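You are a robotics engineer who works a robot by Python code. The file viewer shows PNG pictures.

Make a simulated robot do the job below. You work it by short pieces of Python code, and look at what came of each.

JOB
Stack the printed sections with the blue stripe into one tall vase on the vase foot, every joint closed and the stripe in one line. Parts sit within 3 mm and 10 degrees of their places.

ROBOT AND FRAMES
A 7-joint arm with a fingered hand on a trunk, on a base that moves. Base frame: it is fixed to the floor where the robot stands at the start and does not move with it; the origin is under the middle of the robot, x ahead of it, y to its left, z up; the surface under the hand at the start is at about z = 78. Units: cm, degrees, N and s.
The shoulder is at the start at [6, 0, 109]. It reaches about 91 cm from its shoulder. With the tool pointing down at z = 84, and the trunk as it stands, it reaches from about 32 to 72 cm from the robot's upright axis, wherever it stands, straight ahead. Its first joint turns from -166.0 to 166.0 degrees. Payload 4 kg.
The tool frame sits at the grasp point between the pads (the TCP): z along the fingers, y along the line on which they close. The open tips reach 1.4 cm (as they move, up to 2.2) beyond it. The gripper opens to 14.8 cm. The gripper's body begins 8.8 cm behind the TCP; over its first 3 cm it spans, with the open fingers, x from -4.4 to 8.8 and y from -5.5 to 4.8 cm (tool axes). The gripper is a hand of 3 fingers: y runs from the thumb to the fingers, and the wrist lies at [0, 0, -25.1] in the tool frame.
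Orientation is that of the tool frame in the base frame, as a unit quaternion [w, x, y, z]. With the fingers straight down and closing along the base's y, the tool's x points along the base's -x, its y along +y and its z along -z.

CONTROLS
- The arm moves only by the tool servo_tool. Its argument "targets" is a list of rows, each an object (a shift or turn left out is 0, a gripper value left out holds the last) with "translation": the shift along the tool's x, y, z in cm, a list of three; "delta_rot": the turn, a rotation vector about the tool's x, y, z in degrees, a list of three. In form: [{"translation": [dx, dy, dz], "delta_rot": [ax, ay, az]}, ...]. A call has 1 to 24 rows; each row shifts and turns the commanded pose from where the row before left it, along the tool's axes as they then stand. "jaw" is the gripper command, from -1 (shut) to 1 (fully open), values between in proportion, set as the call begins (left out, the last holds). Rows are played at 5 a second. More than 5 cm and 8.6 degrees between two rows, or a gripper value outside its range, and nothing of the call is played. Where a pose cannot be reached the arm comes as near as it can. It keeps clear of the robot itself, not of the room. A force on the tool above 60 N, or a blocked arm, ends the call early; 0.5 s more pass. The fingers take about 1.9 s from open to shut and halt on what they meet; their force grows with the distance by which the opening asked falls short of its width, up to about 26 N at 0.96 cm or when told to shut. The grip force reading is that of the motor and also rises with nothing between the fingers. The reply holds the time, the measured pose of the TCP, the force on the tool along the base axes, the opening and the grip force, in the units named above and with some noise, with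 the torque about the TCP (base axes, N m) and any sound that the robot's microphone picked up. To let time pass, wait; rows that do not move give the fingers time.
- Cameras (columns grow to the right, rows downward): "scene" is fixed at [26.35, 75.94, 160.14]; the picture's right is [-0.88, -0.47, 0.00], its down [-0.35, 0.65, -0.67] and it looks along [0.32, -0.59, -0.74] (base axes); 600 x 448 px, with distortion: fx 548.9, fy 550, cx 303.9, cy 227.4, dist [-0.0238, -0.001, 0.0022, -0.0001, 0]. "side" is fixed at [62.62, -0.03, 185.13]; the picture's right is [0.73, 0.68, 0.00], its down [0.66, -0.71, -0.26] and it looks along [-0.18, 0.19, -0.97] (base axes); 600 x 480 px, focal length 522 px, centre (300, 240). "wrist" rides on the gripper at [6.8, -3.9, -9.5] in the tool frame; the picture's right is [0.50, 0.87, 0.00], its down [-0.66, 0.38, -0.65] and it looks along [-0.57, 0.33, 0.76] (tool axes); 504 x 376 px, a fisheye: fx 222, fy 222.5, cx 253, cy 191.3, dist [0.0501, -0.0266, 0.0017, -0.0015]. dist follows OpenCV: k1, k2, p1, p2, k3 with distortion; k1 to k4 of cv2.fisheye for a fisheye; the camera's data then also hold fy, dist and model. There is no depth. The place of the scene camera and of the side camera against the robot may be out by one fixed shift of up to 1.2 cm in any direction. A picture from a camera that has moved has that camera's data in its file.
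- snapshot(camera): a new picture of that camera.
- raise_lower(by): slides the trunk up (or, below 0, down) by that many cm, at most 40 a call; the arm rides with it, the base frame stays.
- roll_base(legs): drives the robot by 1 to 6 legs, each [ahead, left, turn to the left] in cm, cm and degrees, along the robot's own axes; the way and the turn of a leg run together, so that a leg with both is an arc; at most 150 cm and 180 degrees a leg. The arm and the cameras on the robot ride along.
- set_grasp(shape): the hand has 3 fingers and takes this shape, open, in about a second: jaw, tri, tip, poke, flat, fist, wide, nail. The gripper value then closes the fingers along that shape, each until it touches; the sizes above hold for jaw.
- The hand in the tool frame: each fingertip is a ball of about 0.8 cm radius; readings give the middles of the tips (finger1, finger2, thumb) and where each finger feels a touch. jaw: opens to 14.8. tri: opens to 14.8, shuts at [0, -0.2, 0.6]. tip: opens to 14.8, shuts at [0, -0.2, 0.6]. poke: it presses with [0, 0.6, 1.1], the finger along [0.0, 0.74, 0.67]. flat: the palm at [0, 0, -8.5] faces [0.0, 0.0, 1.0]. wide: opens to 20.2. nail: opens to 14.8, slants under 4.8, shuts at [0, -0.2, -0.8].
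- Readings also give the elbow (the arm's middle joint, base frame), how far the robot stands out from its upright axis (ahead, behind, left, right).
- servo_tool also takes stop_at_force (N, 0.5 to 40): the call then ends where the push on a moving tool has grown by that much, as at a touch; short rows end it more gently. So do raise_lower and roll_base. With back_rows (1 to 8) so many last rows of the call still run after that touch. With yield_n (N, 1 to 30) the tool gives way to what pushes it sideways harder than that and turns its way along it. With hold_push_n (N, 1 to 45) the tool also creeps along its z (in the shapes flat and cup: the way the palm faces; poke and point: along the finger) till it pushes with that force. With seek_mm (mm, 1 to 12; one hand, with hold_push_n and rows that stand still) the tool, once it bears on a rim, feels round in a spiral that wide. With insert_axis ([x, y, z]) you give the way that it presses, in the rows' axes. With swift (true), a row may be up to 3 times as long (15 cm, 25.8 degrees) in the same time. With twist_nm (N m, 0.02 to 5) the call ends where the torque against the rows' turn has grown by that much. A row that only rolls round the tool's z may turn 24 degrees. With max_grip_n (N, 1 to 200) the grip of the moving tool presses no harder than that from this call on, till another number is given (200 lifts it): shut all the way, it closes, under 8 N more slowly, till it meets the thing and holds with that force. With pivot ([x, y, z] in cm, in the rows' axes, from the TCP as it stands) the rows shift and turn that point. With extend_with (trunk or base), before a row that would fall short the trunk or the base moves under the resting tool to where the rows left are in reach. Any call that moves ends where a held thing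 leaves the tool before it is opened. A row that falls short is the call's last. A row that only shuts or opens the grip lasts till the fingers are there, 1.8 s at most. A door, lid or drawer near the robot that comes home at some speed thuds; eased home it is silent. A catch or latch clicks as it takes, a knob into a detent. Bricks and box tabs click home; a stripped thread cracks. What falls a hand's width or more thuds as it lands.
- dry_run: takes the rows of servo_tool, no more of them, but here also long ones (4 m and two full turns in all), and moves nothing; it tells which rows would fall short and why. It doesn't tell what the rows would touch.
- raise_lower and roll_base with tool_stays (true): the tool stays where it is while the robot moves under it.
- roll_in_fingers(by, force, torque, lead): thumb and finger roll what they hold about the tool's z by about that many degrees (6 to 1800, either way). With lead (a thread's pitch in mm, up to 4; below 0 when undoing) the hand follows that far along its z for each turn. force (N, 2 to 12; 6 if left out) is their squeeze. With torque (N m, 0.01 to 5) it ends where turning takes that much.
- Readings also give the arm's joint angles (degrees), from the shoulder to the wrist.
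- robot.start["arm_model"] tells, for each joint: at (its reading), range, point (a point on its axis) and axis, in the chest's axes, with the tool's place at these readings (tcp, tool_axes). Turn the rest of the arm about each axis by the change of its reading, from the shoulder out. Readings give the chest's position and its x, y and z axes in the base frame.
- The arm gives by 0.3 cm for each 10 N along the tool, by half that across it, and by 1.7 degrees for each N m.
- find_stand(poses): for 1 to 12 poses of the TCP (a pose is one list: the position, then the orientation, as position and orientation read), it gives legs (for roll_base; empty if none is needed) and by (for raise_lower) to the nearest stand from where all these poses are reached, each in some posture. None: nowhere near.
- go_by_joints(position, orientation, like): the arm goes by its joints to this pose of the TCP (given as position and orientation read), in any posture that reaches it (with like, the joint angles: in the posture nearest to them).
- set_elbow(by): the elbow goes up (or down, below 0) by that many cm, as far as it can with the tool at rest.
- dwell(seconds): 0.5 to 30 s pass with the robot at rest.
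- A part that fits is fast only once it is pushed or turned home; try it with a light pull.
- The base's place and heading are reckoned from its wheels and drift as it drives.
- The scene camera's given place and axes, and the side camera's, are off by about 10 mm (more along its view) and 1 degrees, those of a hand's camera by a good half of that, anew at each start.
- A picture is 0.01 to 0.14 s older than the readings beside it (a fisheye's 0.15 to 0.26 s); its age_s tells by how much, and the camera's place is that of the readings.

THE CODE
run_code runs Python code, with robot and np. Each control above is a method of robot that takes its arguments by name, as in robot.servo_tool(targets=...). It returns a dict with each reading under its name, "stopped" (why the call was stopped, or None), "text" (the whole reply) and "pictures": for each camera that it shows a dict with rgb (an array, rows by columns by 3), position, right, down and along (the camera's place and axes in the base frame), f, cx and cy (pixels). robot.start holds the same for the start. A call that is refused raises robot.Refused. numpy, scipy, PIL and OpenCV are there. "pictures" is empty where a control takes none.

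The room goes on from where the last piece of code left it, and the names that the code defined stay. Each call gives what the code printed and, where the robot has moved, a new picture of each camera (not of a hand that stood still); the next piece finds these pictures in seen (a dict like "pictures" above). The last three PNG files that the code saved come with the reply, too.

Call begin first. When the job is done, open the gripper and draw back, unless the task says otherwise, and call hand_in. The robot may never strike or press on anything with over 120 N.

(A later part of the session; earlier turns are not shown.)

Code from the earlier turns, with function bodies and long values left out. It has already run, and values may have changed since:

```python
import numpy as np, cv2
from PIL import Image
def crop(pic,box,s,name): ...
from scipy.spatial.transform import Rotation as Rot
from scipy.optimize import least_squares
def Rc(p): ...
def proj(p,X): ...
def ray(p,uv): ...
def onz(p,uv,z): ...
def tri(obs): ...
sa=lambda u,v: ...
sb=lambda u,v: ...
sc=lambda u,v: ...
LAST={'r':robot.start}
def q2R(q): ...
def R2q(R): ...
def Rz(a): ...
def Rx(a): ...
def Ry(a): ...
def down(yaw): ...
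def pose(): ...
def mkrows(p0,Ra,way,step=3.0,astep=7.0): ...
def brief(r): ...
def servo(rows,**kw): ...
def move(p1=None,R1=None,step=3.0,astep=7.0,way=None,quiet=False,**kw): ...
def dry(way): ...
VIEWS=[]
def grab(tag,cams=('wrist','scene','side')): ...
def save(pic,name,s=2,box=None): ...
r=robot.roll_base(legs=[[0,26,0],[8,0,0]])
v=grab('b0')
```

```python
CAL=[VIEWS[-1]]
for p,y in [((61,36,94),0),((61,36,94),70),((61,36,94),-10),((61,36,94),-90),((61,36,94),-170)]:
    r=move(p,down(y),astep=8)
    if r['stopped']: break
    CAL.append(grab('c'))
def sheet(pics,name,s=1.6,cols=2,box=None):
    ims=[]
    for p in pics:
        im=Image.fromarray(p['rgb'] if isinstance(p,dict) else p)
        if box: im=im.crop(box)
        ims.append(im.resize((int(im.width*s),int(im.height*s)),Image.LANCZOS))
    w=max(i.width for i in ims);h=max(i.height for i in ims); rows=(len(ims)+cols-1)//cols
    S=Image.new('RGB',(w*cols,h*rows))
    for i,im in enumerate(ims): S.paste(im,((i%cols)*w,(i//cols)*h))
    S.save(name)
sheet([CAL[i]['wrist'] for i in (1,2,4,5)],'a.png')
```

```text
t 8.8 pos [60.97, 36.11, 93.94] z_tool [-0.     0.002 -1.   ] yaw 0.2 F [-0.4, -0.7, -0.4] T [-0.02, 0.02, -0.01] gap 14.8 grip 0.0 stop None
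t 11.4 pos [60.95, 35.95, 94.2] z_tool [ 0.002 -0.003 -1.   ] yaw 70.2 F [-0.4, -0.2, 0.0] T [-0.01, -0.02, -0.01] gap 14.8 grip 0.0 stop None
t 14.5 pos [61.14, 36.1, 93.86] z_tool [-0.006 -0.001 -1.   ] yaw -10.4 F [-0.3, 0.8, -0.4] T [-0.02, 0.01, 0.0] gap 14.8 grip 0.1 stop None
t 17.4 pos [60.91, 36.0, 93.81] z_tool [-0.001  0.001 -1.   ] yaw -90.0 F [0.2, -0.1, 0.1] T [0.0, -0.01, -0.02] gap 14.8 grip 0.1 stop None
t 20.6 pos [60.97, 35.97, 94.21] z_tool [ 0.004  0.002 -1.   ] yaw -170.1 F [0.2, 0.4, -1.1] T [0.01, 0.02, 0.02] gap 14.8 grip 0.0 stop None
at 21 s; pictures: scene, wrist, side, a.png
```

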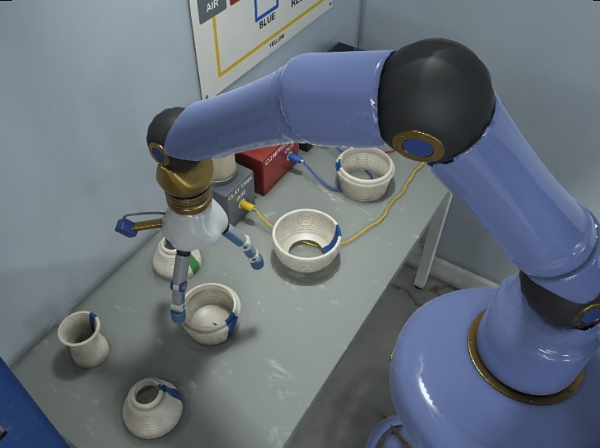

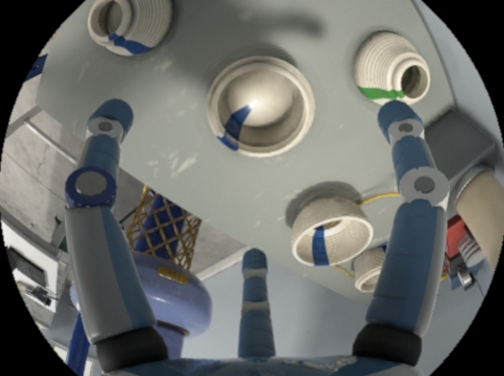

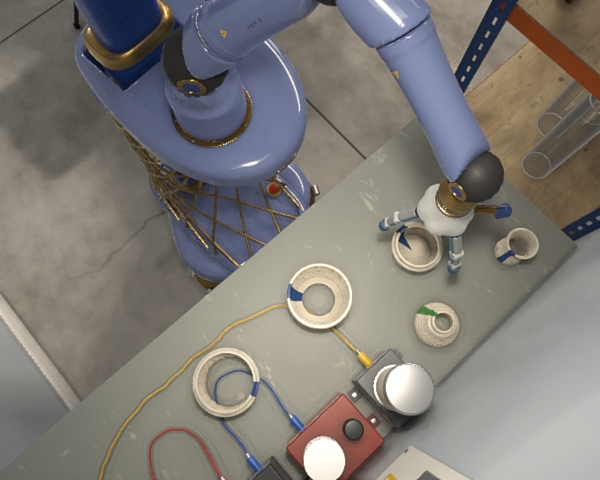

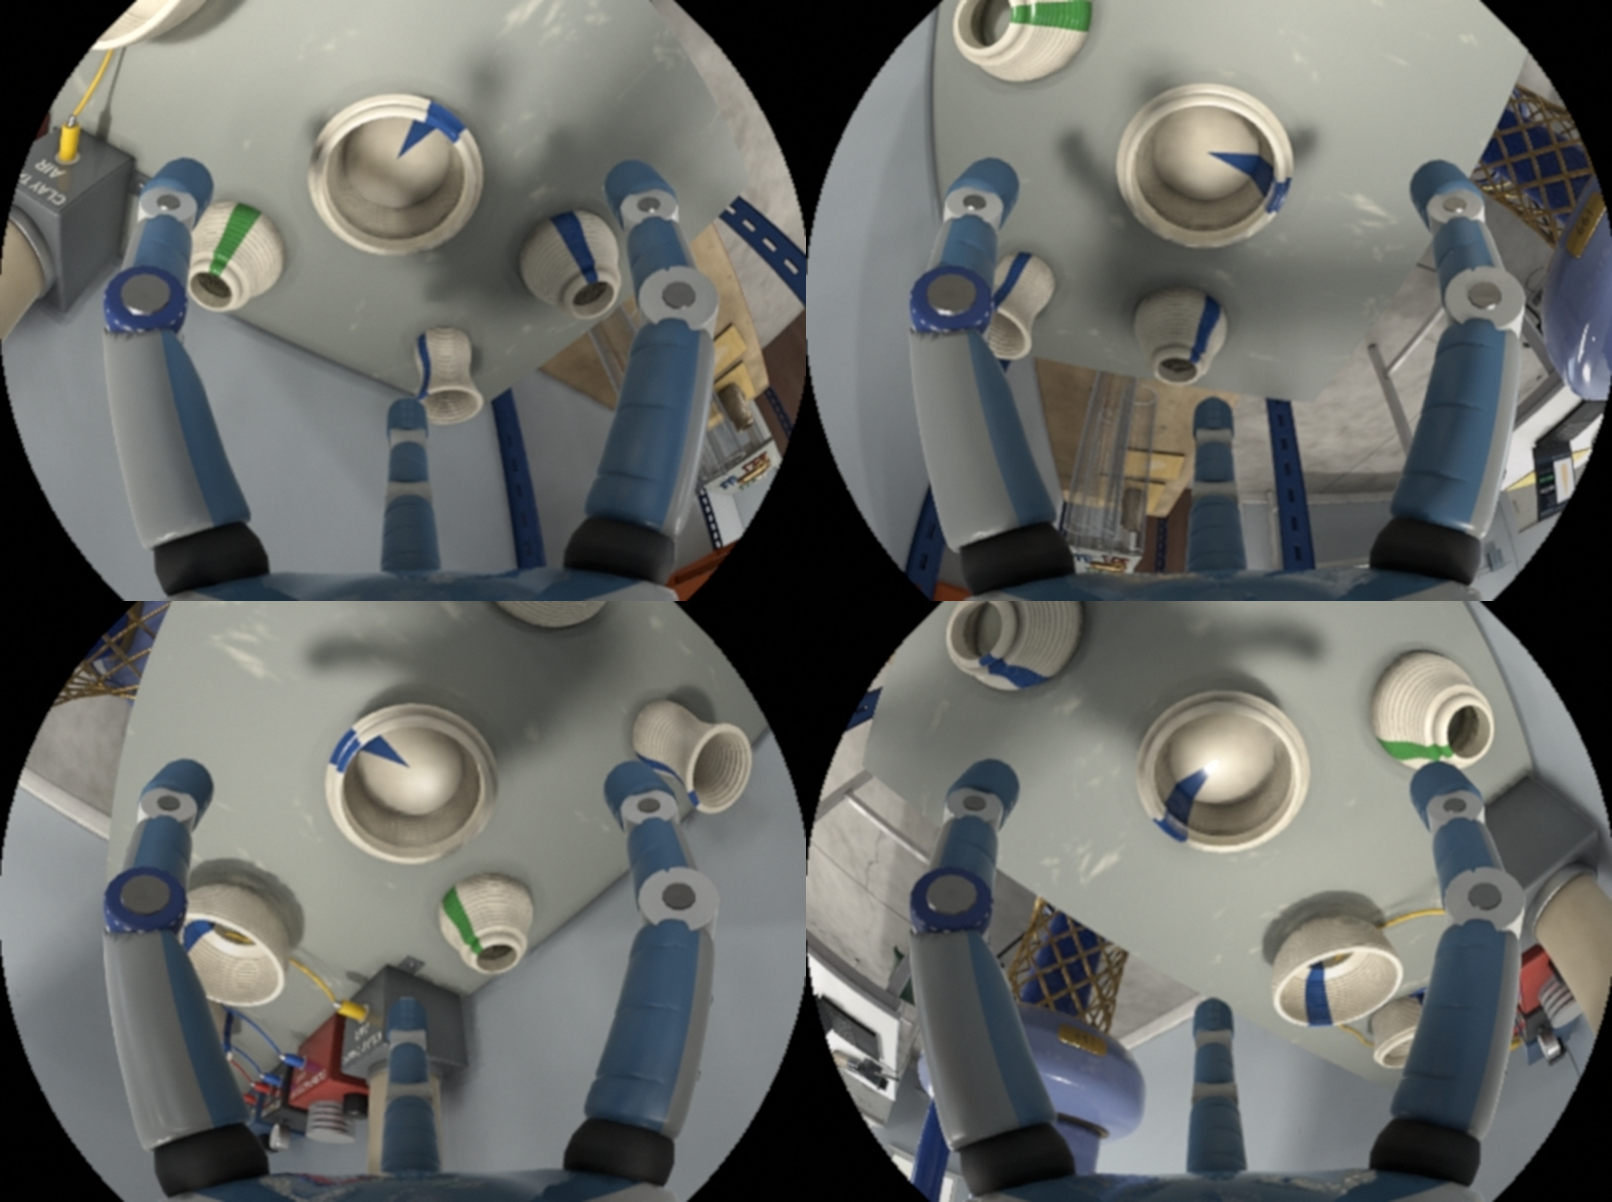

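```python
print(LAST['r']['joint angles'],LAST['r']['elbow'])
r=robot.set_elbow(by=10); LAST['r']=r; print(r['joint angles'],r['elbow'])
for p,y in [((50,30,89),-130),((50,22,94),-120),((53,14,94),-120),((53,14,94),-40),((52,0,94),-100),((52,-9,94),-120),((52,-9,94),-30)]:
    r=move(p,down(y),astep=8) if p[2]>90 else move(way=[((49,35,94),down(y)),((49,35,88),down(y))])
    if r['stopped']: break
    CAL.append(grab('c'))
    if p[2]<90: move((49,35,94),quiet=True)
print(LAST['r']['joint angles'],LAST['r']['elbow'])
sheet([c['wrist'] for c in CAL[6:10]],'a.png')
sheet([c['wrist'] for c in CAL[10:]],'b.png')
```

```text
[-38.4, 35.2, -35.3, 97.1, 24.0, 55.3, 74.1] [32.25, 37.47, 134.99]
[-34.6, 33.7, -29.8, 97.1, 19.9, 54.3, 77.1] [32.63, 36.0, 135.19]
t 23.9 pos [49.03, 34.91, 87.94] z_tool [-0.    -0.004 -1.   ] yaw -129.7 F [0.1, 0.0, -0.8] T [-0.01, -0.02, 0.01] gap 14.8 grip 0.0 stop None
t 26.8 pos [50.19, 21.98, 93.96] z_tool [-0.001  0.006 -1.   ] yaw -120.2 F [1.4, 0.3, 0.3] T [-0.01, 0.02, 0.03] gap 14.8 grip 0.1 stop None
t 28.3 pos [52.95, 13.96, 94.18] z_tool [-0.007  0.    -1.   ] yaw -119.7 F [1.0, -0.5, 0.6] T [-0.01, 0.01, 0.04] gap 14.8 grip 0.0 stop None
t 31.3 pos [53.03, 13.95, 93.92] z_tool [ 0.     0.006 -1.   ] yaw -40.1 F [0.1, -0.3, 0.4] T [-0.02, 0.0, -0.01] gap 14.8 grip 0.1 stop None
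t 33.9 pos [52.05, -0.16, 94.18] z_tool [ 0.001 -0.002 -1.   ] yaw -100.3 F [0.1, -0.7, -0.4] T [-0.02, -0.01, -0.01] gap 14.8 grip 0.0 stop None
t 35.4 pos [51.92, -8.96, 94.03] z_tool [-0.002  0.003 -1.   ] yaw -120.2 F [-0.3, -0.2, -0.5] T [-0.05, 0.0, 0.0] gap 14.8 grip 0.1 stop None
t 38.7 pos [52.17, -8.93, 93.83] z_tool [-0.004  0.007 -1.   ] yaw -29.7 F [-0.6, 0.1, -0.4] T [0.01, 0.02, 0.04] gap 14.8 grip 0.1 stop None
[36.4, 36.4, -8.1, 87.7, 5.8, 56.6, -106.8] [32.02, 11.63, 133.95]
at 39 s; pictures: scene, wrist, side, a.png, b.png
```

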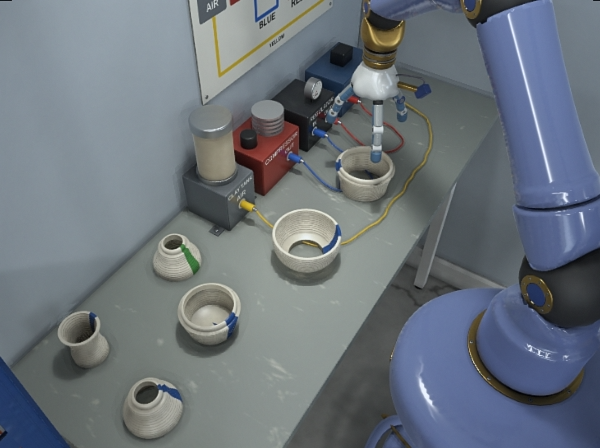

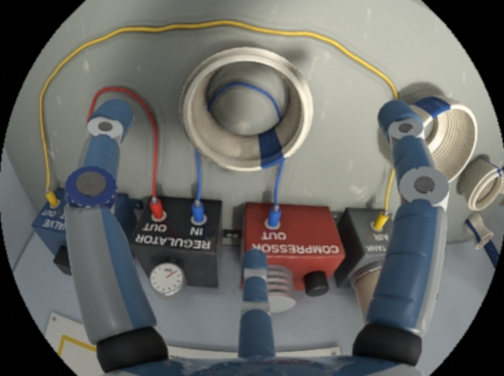

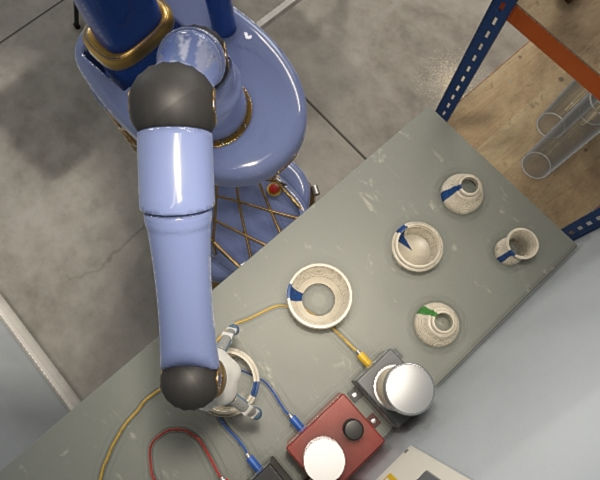

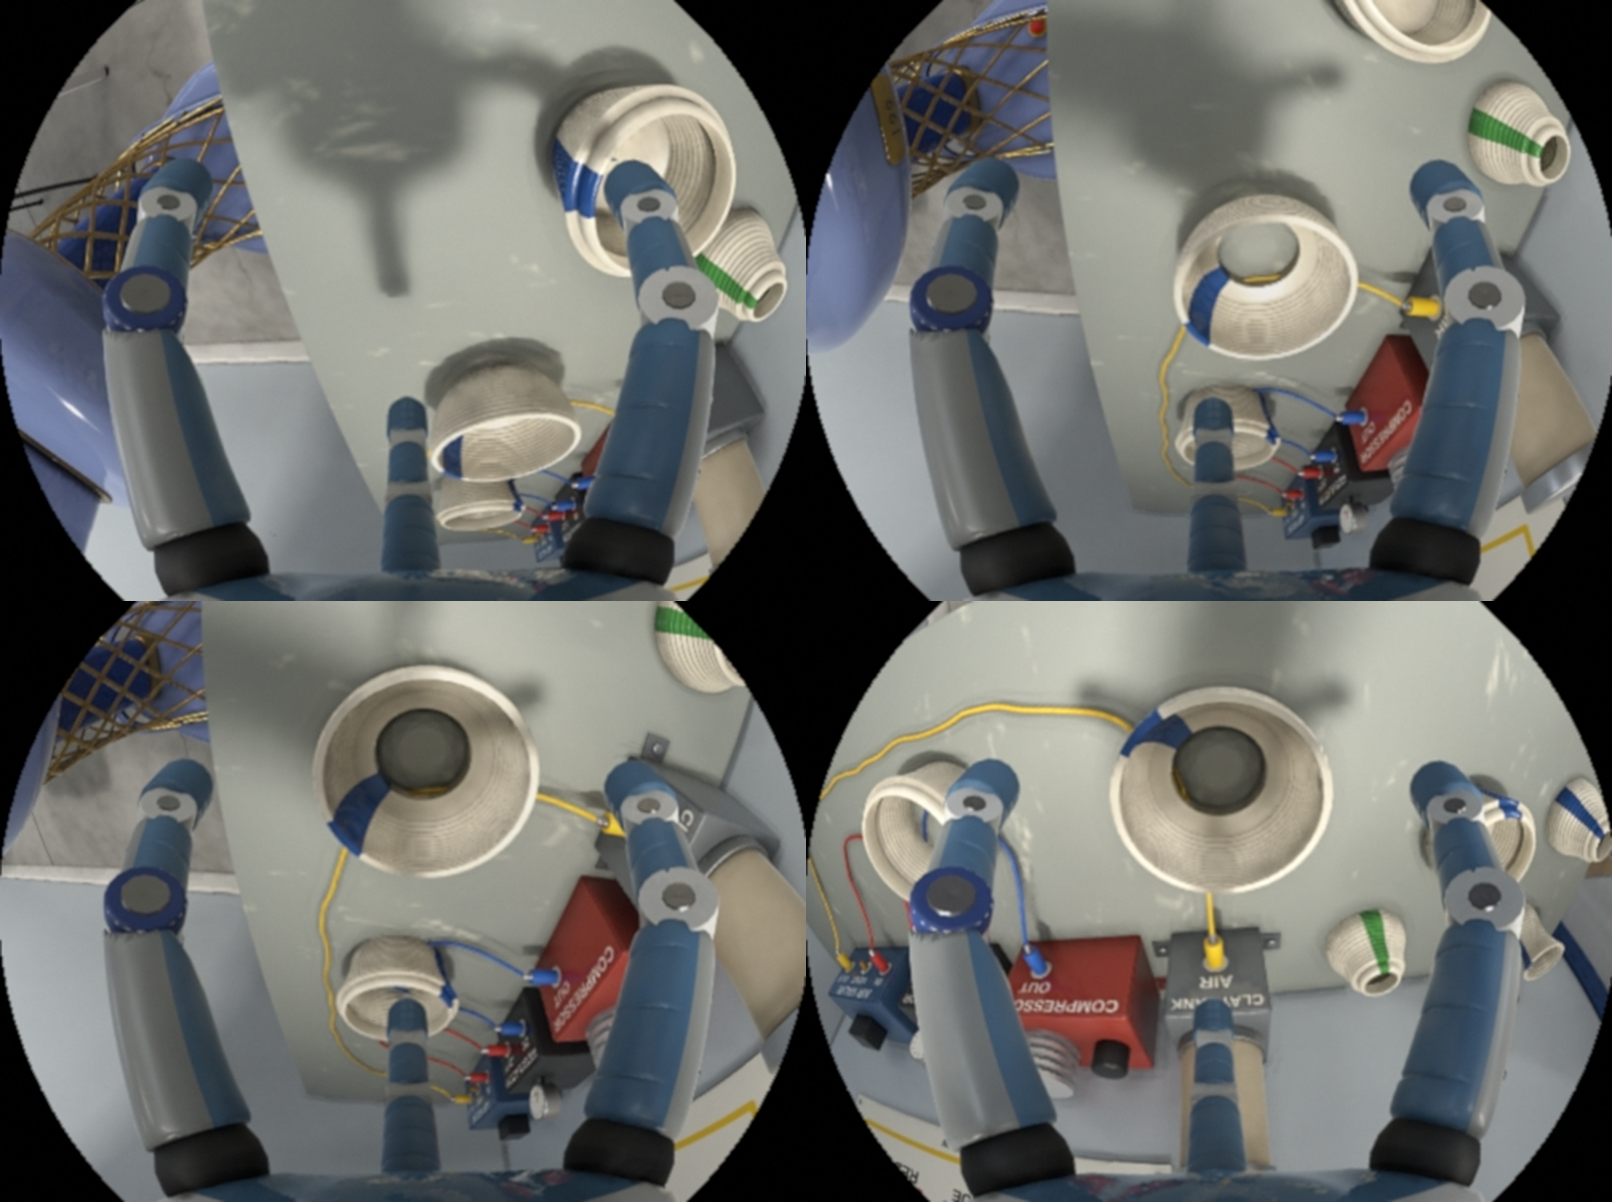

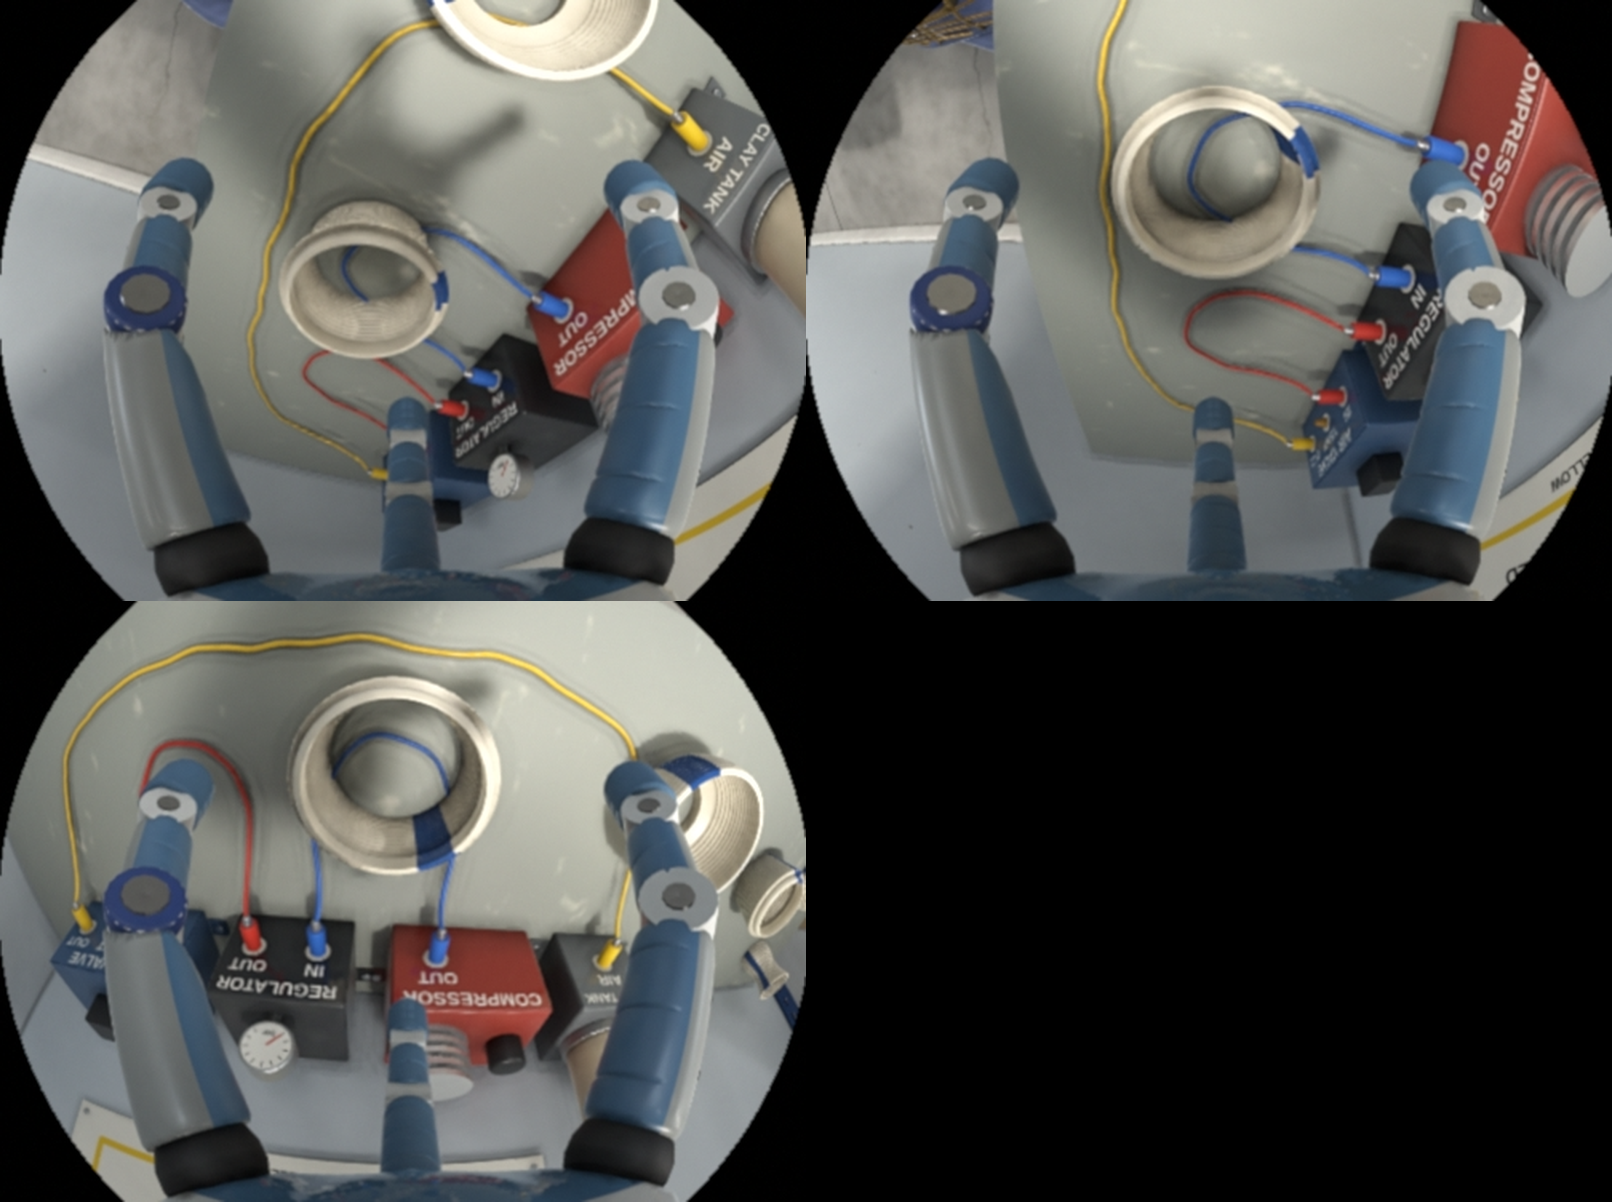

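```python
def rect(p,X,fov=40,n=700,up=(0,0,1)):
    X=np.array(X,float); a=X-p['position']; a/=np.linalg.norm(a); r=np.cross(a,up); r/=np.linalg.norm(r); d=np.cross(a,r)
    f=n/2/np.tan(np.radians(fov/2)); u,v=np.meshgrid(np.arange(n),np.arange(n))
    D=a+((u-n/2)/f)[...,None]*r+((v-n/2)/f)[...,None]*d
    uv=proj(p,p['position']+D.reshape(-1,3)).astype(np.float32).reshape(n,n,2)
    img=cv2.remap(p['rgb'],uv[...,0],uv[...,1],cv2.INTER_CUBIC)
    return {'rgb':img,'position':p['position'],'right':r,'down':d,'along':a,'f':f,'cx':n/2,'cy':n/2}
sheet([rect(CAL[6]['wrist'],(54,14,81),40),rect(CAL[6]['wrist'],(61.5,36,81),50),rect(CAL[8]['wrist'],(53,-10,81),30),rect(CAL[10]['wrist'],(53,-10,81),40)],'a.png',1)
sheet([rect(CAL[1]['wrist'],(62,53,81),30),rect(CAL[1]['wrist'],(77,50,82),25),rect(CAL[4]['wrist'],(77,50,82),35),rect(CAL[5]['wrist'],(54,14,81),30)],'b.png',1)
```

```text
at 39 s; pictures: a.png, b.png
```

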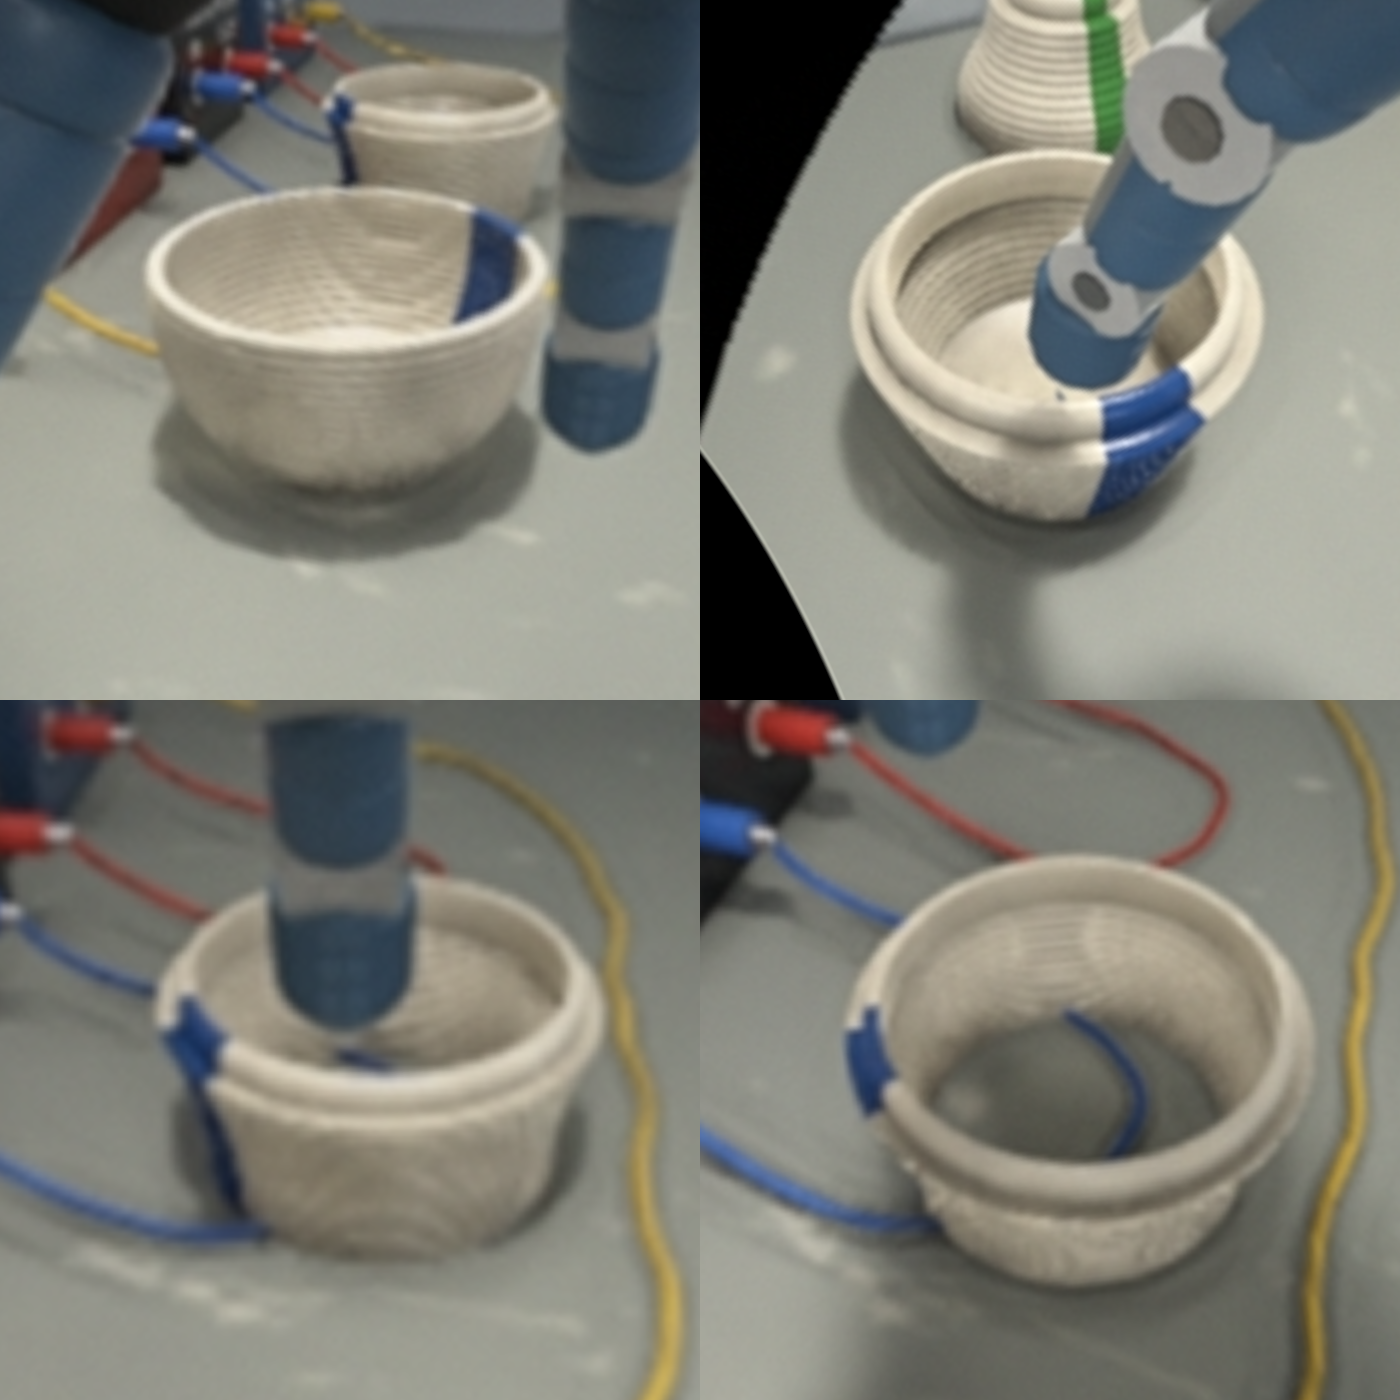

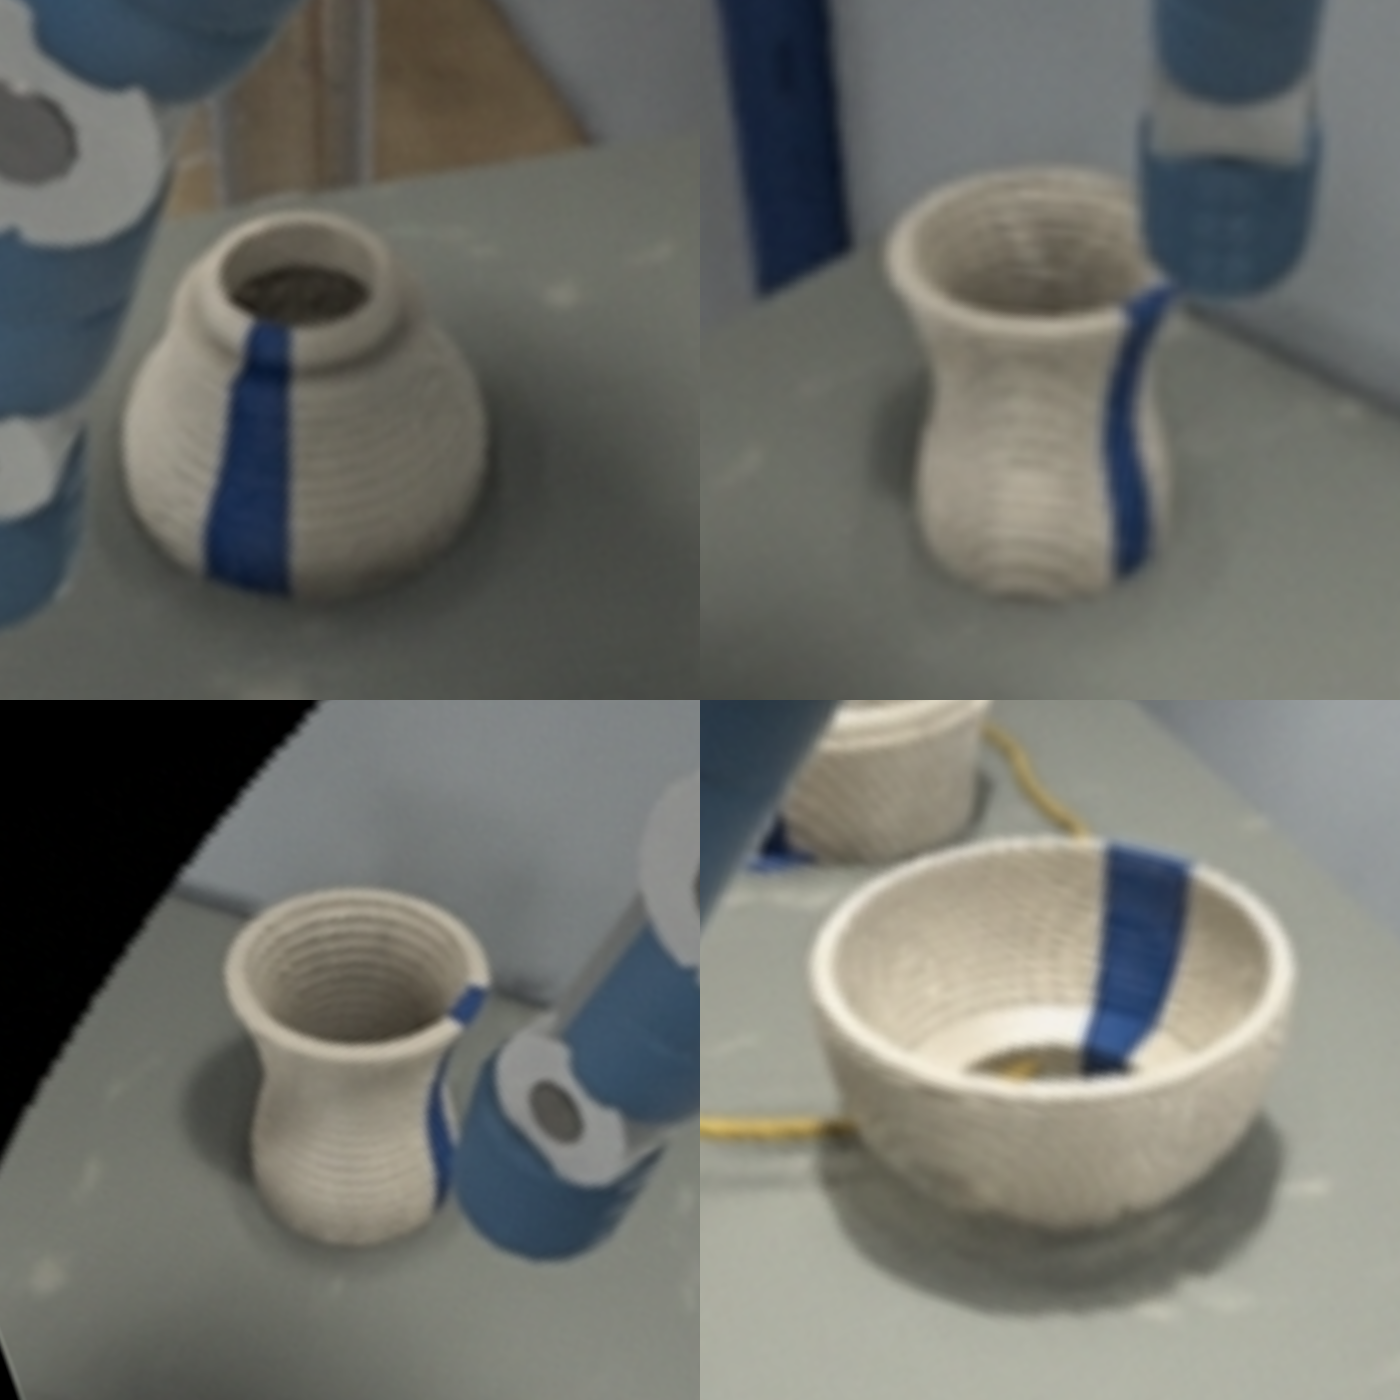

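```python
r=move((50,10,99),down(-30))
for p,R in [((52,12,98),Rx(35)@down(-30)),((52,18,98),Rx(-35)@down(-30)),((52,20,97),Ry(-30)@down(-30)),((52,28,96),Rx(-40)@down(-120)),((54,30,96),Rx(30)@down(-120)),((54,30,96),down(-30))]:
    print(dry([(p,R)])[:200])
    r=move(p,R,astep=8)
    if r['stopped']: break
    CAL.append(grab('c'))
print(LAST['r']['joint angles'],LAST['r']['elbow'])
sheet([c['wrist'] for c in CAL[13:]],'a.png',1.1,3)
```

```text
t 41.0 pos [49.96, 9.96, 99.03] z_tool [ 0.002 -0.007 -1.   ] yaw -30.0 F [-0.2, -0.5, 0.0] T [-0.02, -0.05, 0.01] gap 14.8 grip 0.1 stop None
every row is in reach
fingertips at the last pose, as now bent (base frame): [[47.9, 18.2, 101.6], [60.2, 12.3, 97.5], [47.9, 6.5, 93.4]]
t 42.4 pos [52.1, 11.93, 97.98] z_tool [ 0.     0.577 -0.817] yaw -35.6 F [0.1, 0.2, 0.2] T [0.0, -0.04, -0.03] gap 14.8 grip 0.0 stop None
every row is in reach
fingertips at the last pose, as now bent (base frame): [[47.8, 23.5, 93.4], [60.1, 17.7, 97.5], [47.8, 11.8, 101.6]]
t 45.1 pos [51.88, 18.06, 97.83] z_tool [ 0.004 -0.572 -0.82 ] yaw -34.9 F [0.1, 0.3, -0.6] T [-0.01, -0.04, -0.01] gap 14.8 grip 0.1 stop None
every row is in reach
fingertips at the last pose, as now bent (base frame): [[48.7, 27.1, 94.6], [59.4, 20.0, 100.7], [48.7, 12.9, 94.6]]
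t 47.3 pos [51.86, 19.95, 97.18] z_tool [ 0.495 -0.004 -0.869] yaw -26.7 F [-0.2, -0.2, 0.7] T [-0.03, 0.01, 0.0] gap 14.8 grip 0.0 stop None
every row is in reach
fingertips at the last pose, as now bent (base frame): [[59.2, 30.7, 92.9], [52.1, 21.3, 100.8], [45.0, 30.8, 92.8]]
t 51.9 pos [52.11, 27.99, 95.77] z_tool [-0.    -0.647 -0.762] yaw -113.9 F [1.1, 0.6, 0.0] T [0.01, -0.02, 0.02] gap 14.8 grip 0.1 stop None
every row is in reach
fingertips at the last pose, as now bent (base frame): [[61.1, 33.9, 97.7], [54.0, 23.3, 91.5], [46.9, 33.9, 97.7]]
t 54.7 pos [54.15, 30.11, 96.18] z_tool [-0.     0.5   -0.866] yaw -116.3 F [-0.2, -0.5, -0.2] T [-0.04, 0.0, -0.02] gap 14.8 grip 0.1 stop None
every row is in reach
fingertips at the last pose, as now bent (base frame): [[49.8, 37.1, 95.5], [62.1, 29.9, 95.4], [49.7, 22.9, 95.4]]
t 58.0 pos [53.89, 29.99, 96.15] z_tool [-0.005  0.003 -1.   ] yaw -30.1 F [0.2, -0.2, 0.0] T [0.04, 0.02, 0.01] gap 14.8 grip 0.0 stop None
[-53.0, 28.5, -57.7, 114.1, 30.1, 54.2, -80.3] [27.16, 37.93, 137.58]
at 58 s; pictures: scene, wrist, side, a.png
```

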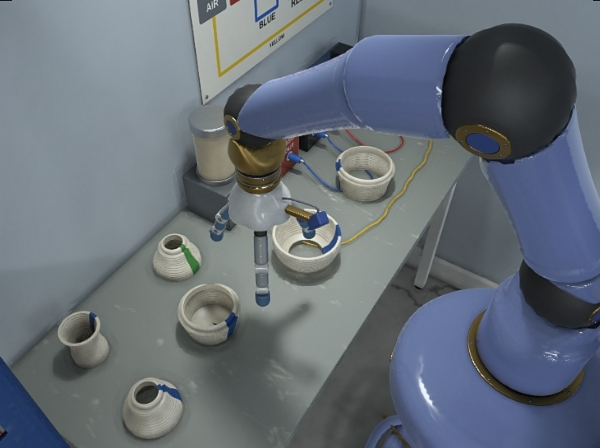

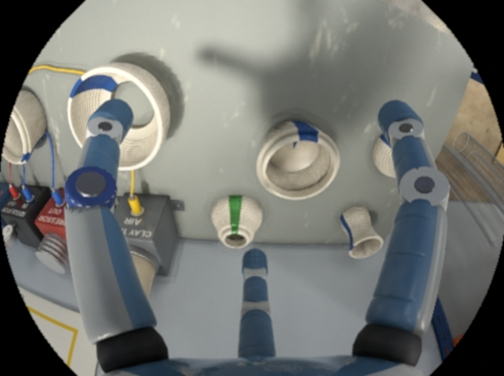

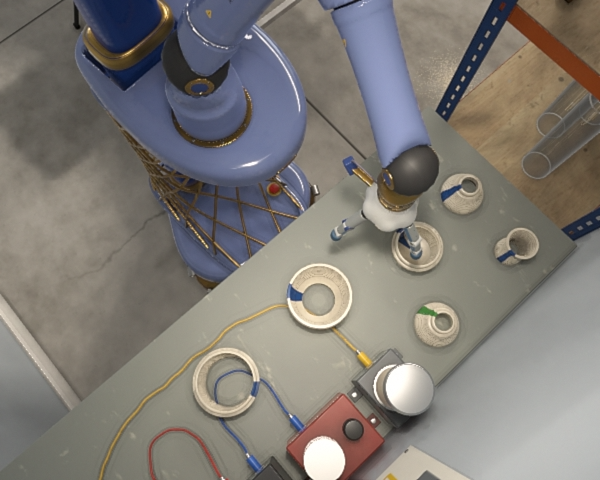

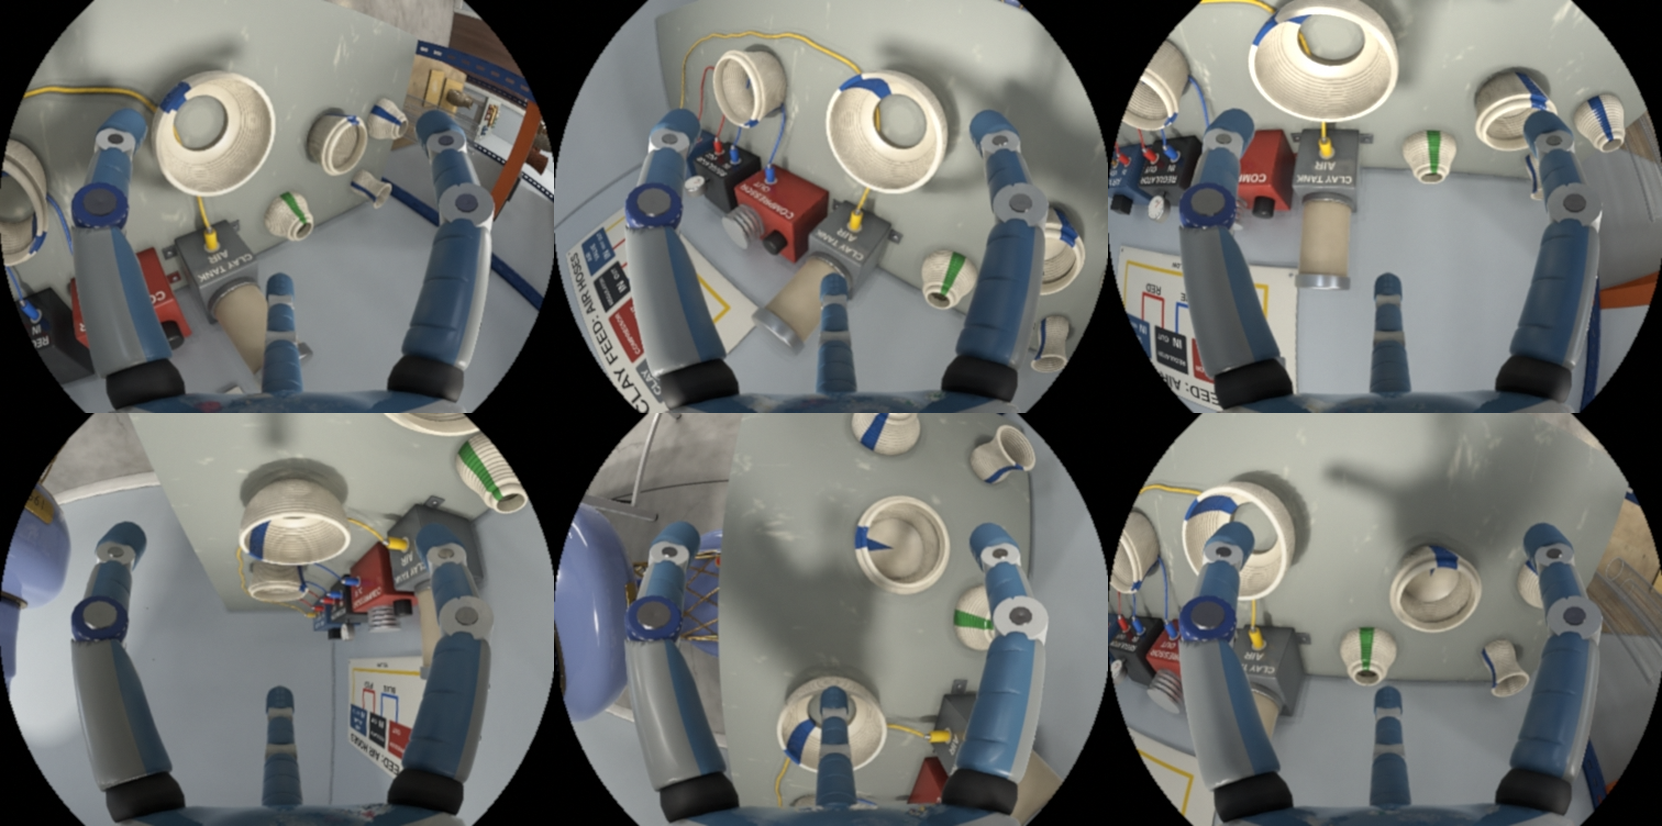

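```python
FM=np.zeros((376,504),np.uint8); cv2.circle(FM,(253,191),240,255,-1)
for poly in [[(88,100),(135,95),(135,130),(122,165),(122,205),(135,260),(160,325),(172,360),(95,376),(95,340),(62,200),(62,175),(84,135)],[(375,98),(420,95),(430,140),(452,175),(452,215),(440,300),(422,340),(422,376),(350,360),(355,330),(365,300),(395,205),(395,170),(385,135)],[(240,245),(272,245),(277,360),(236,360)],[(0,352),(504,352),(504,376),(0,376)]]:
    cv2.fillPoly(FM,[np.array(poly)],0)
FM=cv2.erode(FM,np.ones((5,5),np.uint8))
def ortho(p,z=79,x0=30,x1=90,y0=-45,y1=70,s=10,mask=None):
    xs=np.arange(x0,x1,1/s);ys=np.arange(y0,y1,1/s); Y,X=np.meshgrid(ys,xs)
    uv=proj(p,np.stack([X.ravel(),Y.ravel(),np.full(X.size,z)],1)).astype(np.float32).reshape(*X.shape,2)
    img=cv2.remap(p['rgb'],uv[...,0],uv[...,1],cv2.INTER_CUBIC)
    m=None if mask is None else cv2.remap(mask,uv[...,0],uv[...,1],cv2.INTER_NEAREST)
    return img,m,uv
sift=cv2.SIFT_create(contrastThreshold=0.012)
FE=[]
for c in CAL:
    p=c['wrist']; img,m,uv=ortho(p,mask=FM)
    g=cv2.cvtColor(img,cv2.COLOR_RGB2GRAY); m=cv2.erode(m,np.ones((9,9),np.uint8))
    kp,de=sift.detectAndCompute(g,m)
    pts=np.array([k.pt for k in kp]); W=np.stack([30+pts[:,1]/10,-45+pts[:,0]/10,np.full(len(pts),79)],1)
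    keep=np.linalg.norm(W-p['position'],axis=1)<52
    FE.append((W[keep],proj(p,W[keep]),de[keep],np.array([k.angle for k in kp])[keep],np.array([k.size for k in kp])[keep]))
M=[]
bf=cv2.BFMatcher()
for i in range(len(CAL)):
    for j in range(i+1,len(CAL)):
        for a,b in bf.knnMatch(FE[i][2],FE[j][2],k=2):
            if a.distance<0.75*b.distance:
                qi,qj=a.queryIdx,a.trainIdx
                da=abs((FE[i][3][qi]-FE[j][3][qj]+180)%360-180)
                if np.linalg.norm(FE[i][0][qi]-FE[j][0][qj])<5 and da<20 and FE[i][4][qi]<20:
                    M.append((i,j,*FE[i][1][qi],*FE[j][1][qj]))
M=np.array(M);print(len(M))
def fixcam(p,x):
    q=dict(p); R=Rc(p); R2=Rot.from_rotvec(np.radians(x[3:6])).as_matrix()@R
    q['position']=p['position']+R.T@x[:3]; q['right'],q['down'],q['along']=R2; return q
I=M[:,0].astype(int);J=M[:,1].astype(int)
pc=dict(CAL[0]['wrist']);pc.update(right=np.array([1,0,0.]),down=np.array([0,1,0.]),along=np.array([0,0,1.]))
di=ray(pc,M[:,2:4]);dj=ray(pc,M[:,4:6])
def epi(x,ret=False):
    cs=[fixcam(c['wrist'],x[:6]) for c in CAL]
    Rs=np.array([Rc(c) for c in cs]);Ps=np.array([c['position'] for c in cs])
    a=np.einsum('nk,nkj->nj',di,Rs[I]);b=np.einsum('nk,nkj->nj',dj,Rs[J]);t=Ps[J]-Ps[I]
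    n=np.cross(a,b);nn=np.linalg.norm(n,axis=1)
    s=np.einsum('nj,nj->n',np.cross(t,b),n)/nn**2
    if ret: return Ps[I]+a*s[:,None],nn
    e=np.einsum('nj,nj->n',n,t)/np.sqrt(np.sum(np.cross(t,a)**2,1)+np.sum(np.cross(t,b)**2,1))*222
    return np.r_[e,x[:3]/0.5*.5,x[3:6]/0.5*.5]
s=least_squares(epi,np.zeros(6),loss='cauchy',f_scale=0.5)
print(np.round(s.x,3),np.median(abs(epi(np.zeros(6)))),np.median(abs(s.fun)))
X,nn=epi(s.x,True); ok=(abs(s.fun[:-6])<0.7)&(nn>0.25)
print(np.histogram(X[ok,2],bins=np.arange(75,80,0.2)))
WX=s.x.copy()
```

```text
1296
[-0.297  0.043  0.339  0.108 -0.561  0.007] 0.7625115963372309 0.5220380979712687
(array([ 0,  0,  0,  0,  0,  0,  0,  0,  0,  0,  2,  4, 13, 45, 60, 33, 12,
        8,  5,  5,  1,  1,  2,  3]), array([75. , 75.2, 75.4, 75.6, 75.8, 76. , 76.2, 76.4, 76.6, 76.8, 77. ,
       77.2, 77.4, 77.6, 77.8, 78. , 78.2, 78.4, 78.6, 78.8, 79. , 79.2,
       79.4, 79.6, 79.8]))
at 58 s; pictures: none, as the robot has not moved
```

```python
from scipy.ndimage import map_coordinates, gaussian_filter
def W(v): return fixcam(v['wrist'],WX)
def circ(c,r,n=72,ax=(0,0,1),ph=None):
    ax=np.array(ax,float);ax/=np.linalg.norm(ax); u=np.cross([0,1,0],ax) if abs(ax[1])<0.9 else np.cross(ax,[0,0,1]); u/=np.linalg.norm(u); w=np.cross(ax,u)
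    t=np.arange(n)*2*np.pi/n if ph is None else ph
    return np.array(c,float)+r*(np.cos(t)[:,None]*u+np.sin(t)[:,None]*w)
def overlay(p,X,curves,fov=40,n=560,up=(0,0,1)):
    q=rect(p,X,fov,n,up); img=q['rgb'].copy()
    cols=[(255,0,0),(0,255,0),(255,0,255),(0,255,255),(255,255,0),(255,128,0)]
    for k,C in enumerate(curves):
        for u,v in proj(q,C):
            if 0<=u<n and 0<=v<n: cv2.circle(img,(int(round(u*8)),int(round(v*8))),8,cols[k%6],-1,cv2.LINE_AA,3)
    return img
def edgepts(p,c,r,pol,rng=0.5,mask=None,n=90,ax=(0,0,1),thr=4):
    g=gaussian_filter(p['rgb'].astype(float)[...,0],0.5)
    ph=np.arange(n)*2*np.pi/n; ds=np.linspace(-rng,rng,41)
    UV=np.stack([proj(p,circ(c,r+d,ax=ax,ph=ph)) for d in ds],1)
    val=map_coordinates(g,[UV[...,1],UV[...,0]],order=3,mode='nearest')
    gr=pol*np.gradient(val,axis=1)/np.maximum(np.linalg.norm(np.gradient(UV,axis=1),axis=2),1e-3)
    out=[]
    for i in range(n):
        k=np.argmax(gr[i])
        if k in(0,40) or gr[i,k]<thr: continue
        u,v=UV[i,k]
        if not(2<u<g.shape[1]-3 and 2<v<g.shape[0]-3): continue
        if mask is not None and mask[int(v),int(u)]==0: continue
        out.append((u,v,ph[i]))
    return np.array(out).reshape(-1,3)
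def fitcirc(cams,c,r,pol=-1,rngs=(0.9,0.5,0.3),masks=None,far=False,verbose=True):
    x=np.r_[c,r].astype(float)
    for rng in rngs:
        O=[];Dr=[];Id=[]
        for k,p in enumerate(cams):
            e=edgepts(p,x[:3],x[3],pol,rng,FM if p.get('model')=='fisheye' else None)
            if len(e)==0: continue
            if far:
                Pn=circ(x[:3],x[3],ph=e[:,2]); rad=(Pn-x[:3])/x[3]; vd=Pn-p['position']; vd/=np.linalg.norm(vd,axis=1)[:,None]
                e=e[np.sum(rad*vd,1)>0.0]
            if len(e)==0: continue
            Dr.append(ray(p,e[:,:2]));O.append(np.tile(p['position'],(len(e),1)));Id+= [k]*len(e)
        O=np.vstack(O);Dr=np.vstack(Dr)
        def f(x):
            Q=O+Dr*((x[2]-O[:,2])/Dr[:,2])[:,None]; return (np.hypot(Q[:,0]-x[0],Q[:,1]-x[1])-x[3])*abs(Dr[:,2])
        s=least_squares(f,x,loss='cauchy',f_scale=0.07); x=s.x
    if verbose: print(np.round(x,2),'n',len(O),'med',round(np.median(abs(s.fun)),3))
    return x
near=lambda c,d=22:[W(v) for v in CAL if np.hypot(*(v['wrist']['position'][:2]-np.array(c[:2])))<d]
bowl=fitcirc(near((54,14)),(54.3,14,84),6.3,far=True)
ringA=fitcirc(near((53,-10)),(53,-10,83.3),6.2,far=True)
foot=fitcirc(near((62,36)),(61.7,35.7,82.8),5.1,far=True)
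ims=[overlay(W(CAL[i]),x[:3],[circ(x[:3],x[3])],f) for i,x,f in [(8,bowl,50),(9,bowl,50),(6,bowl,40),(11,ringA,50),(12,ringA,50),(10,ringA,40),(1,foot,40),(5,foot,40),(6,foot,50)]]
sheet(ims,'a.png',0.9,3)
```

```text
[54.03 14.36 84.72  6.34] n 466 med 0.04
[52.04 -9.48 84.06  5.97] n 187 med 0.06
[61.49 35.55 83.21  5.19] n 539 med 0.053
at 58 s; pictures: a.png
```

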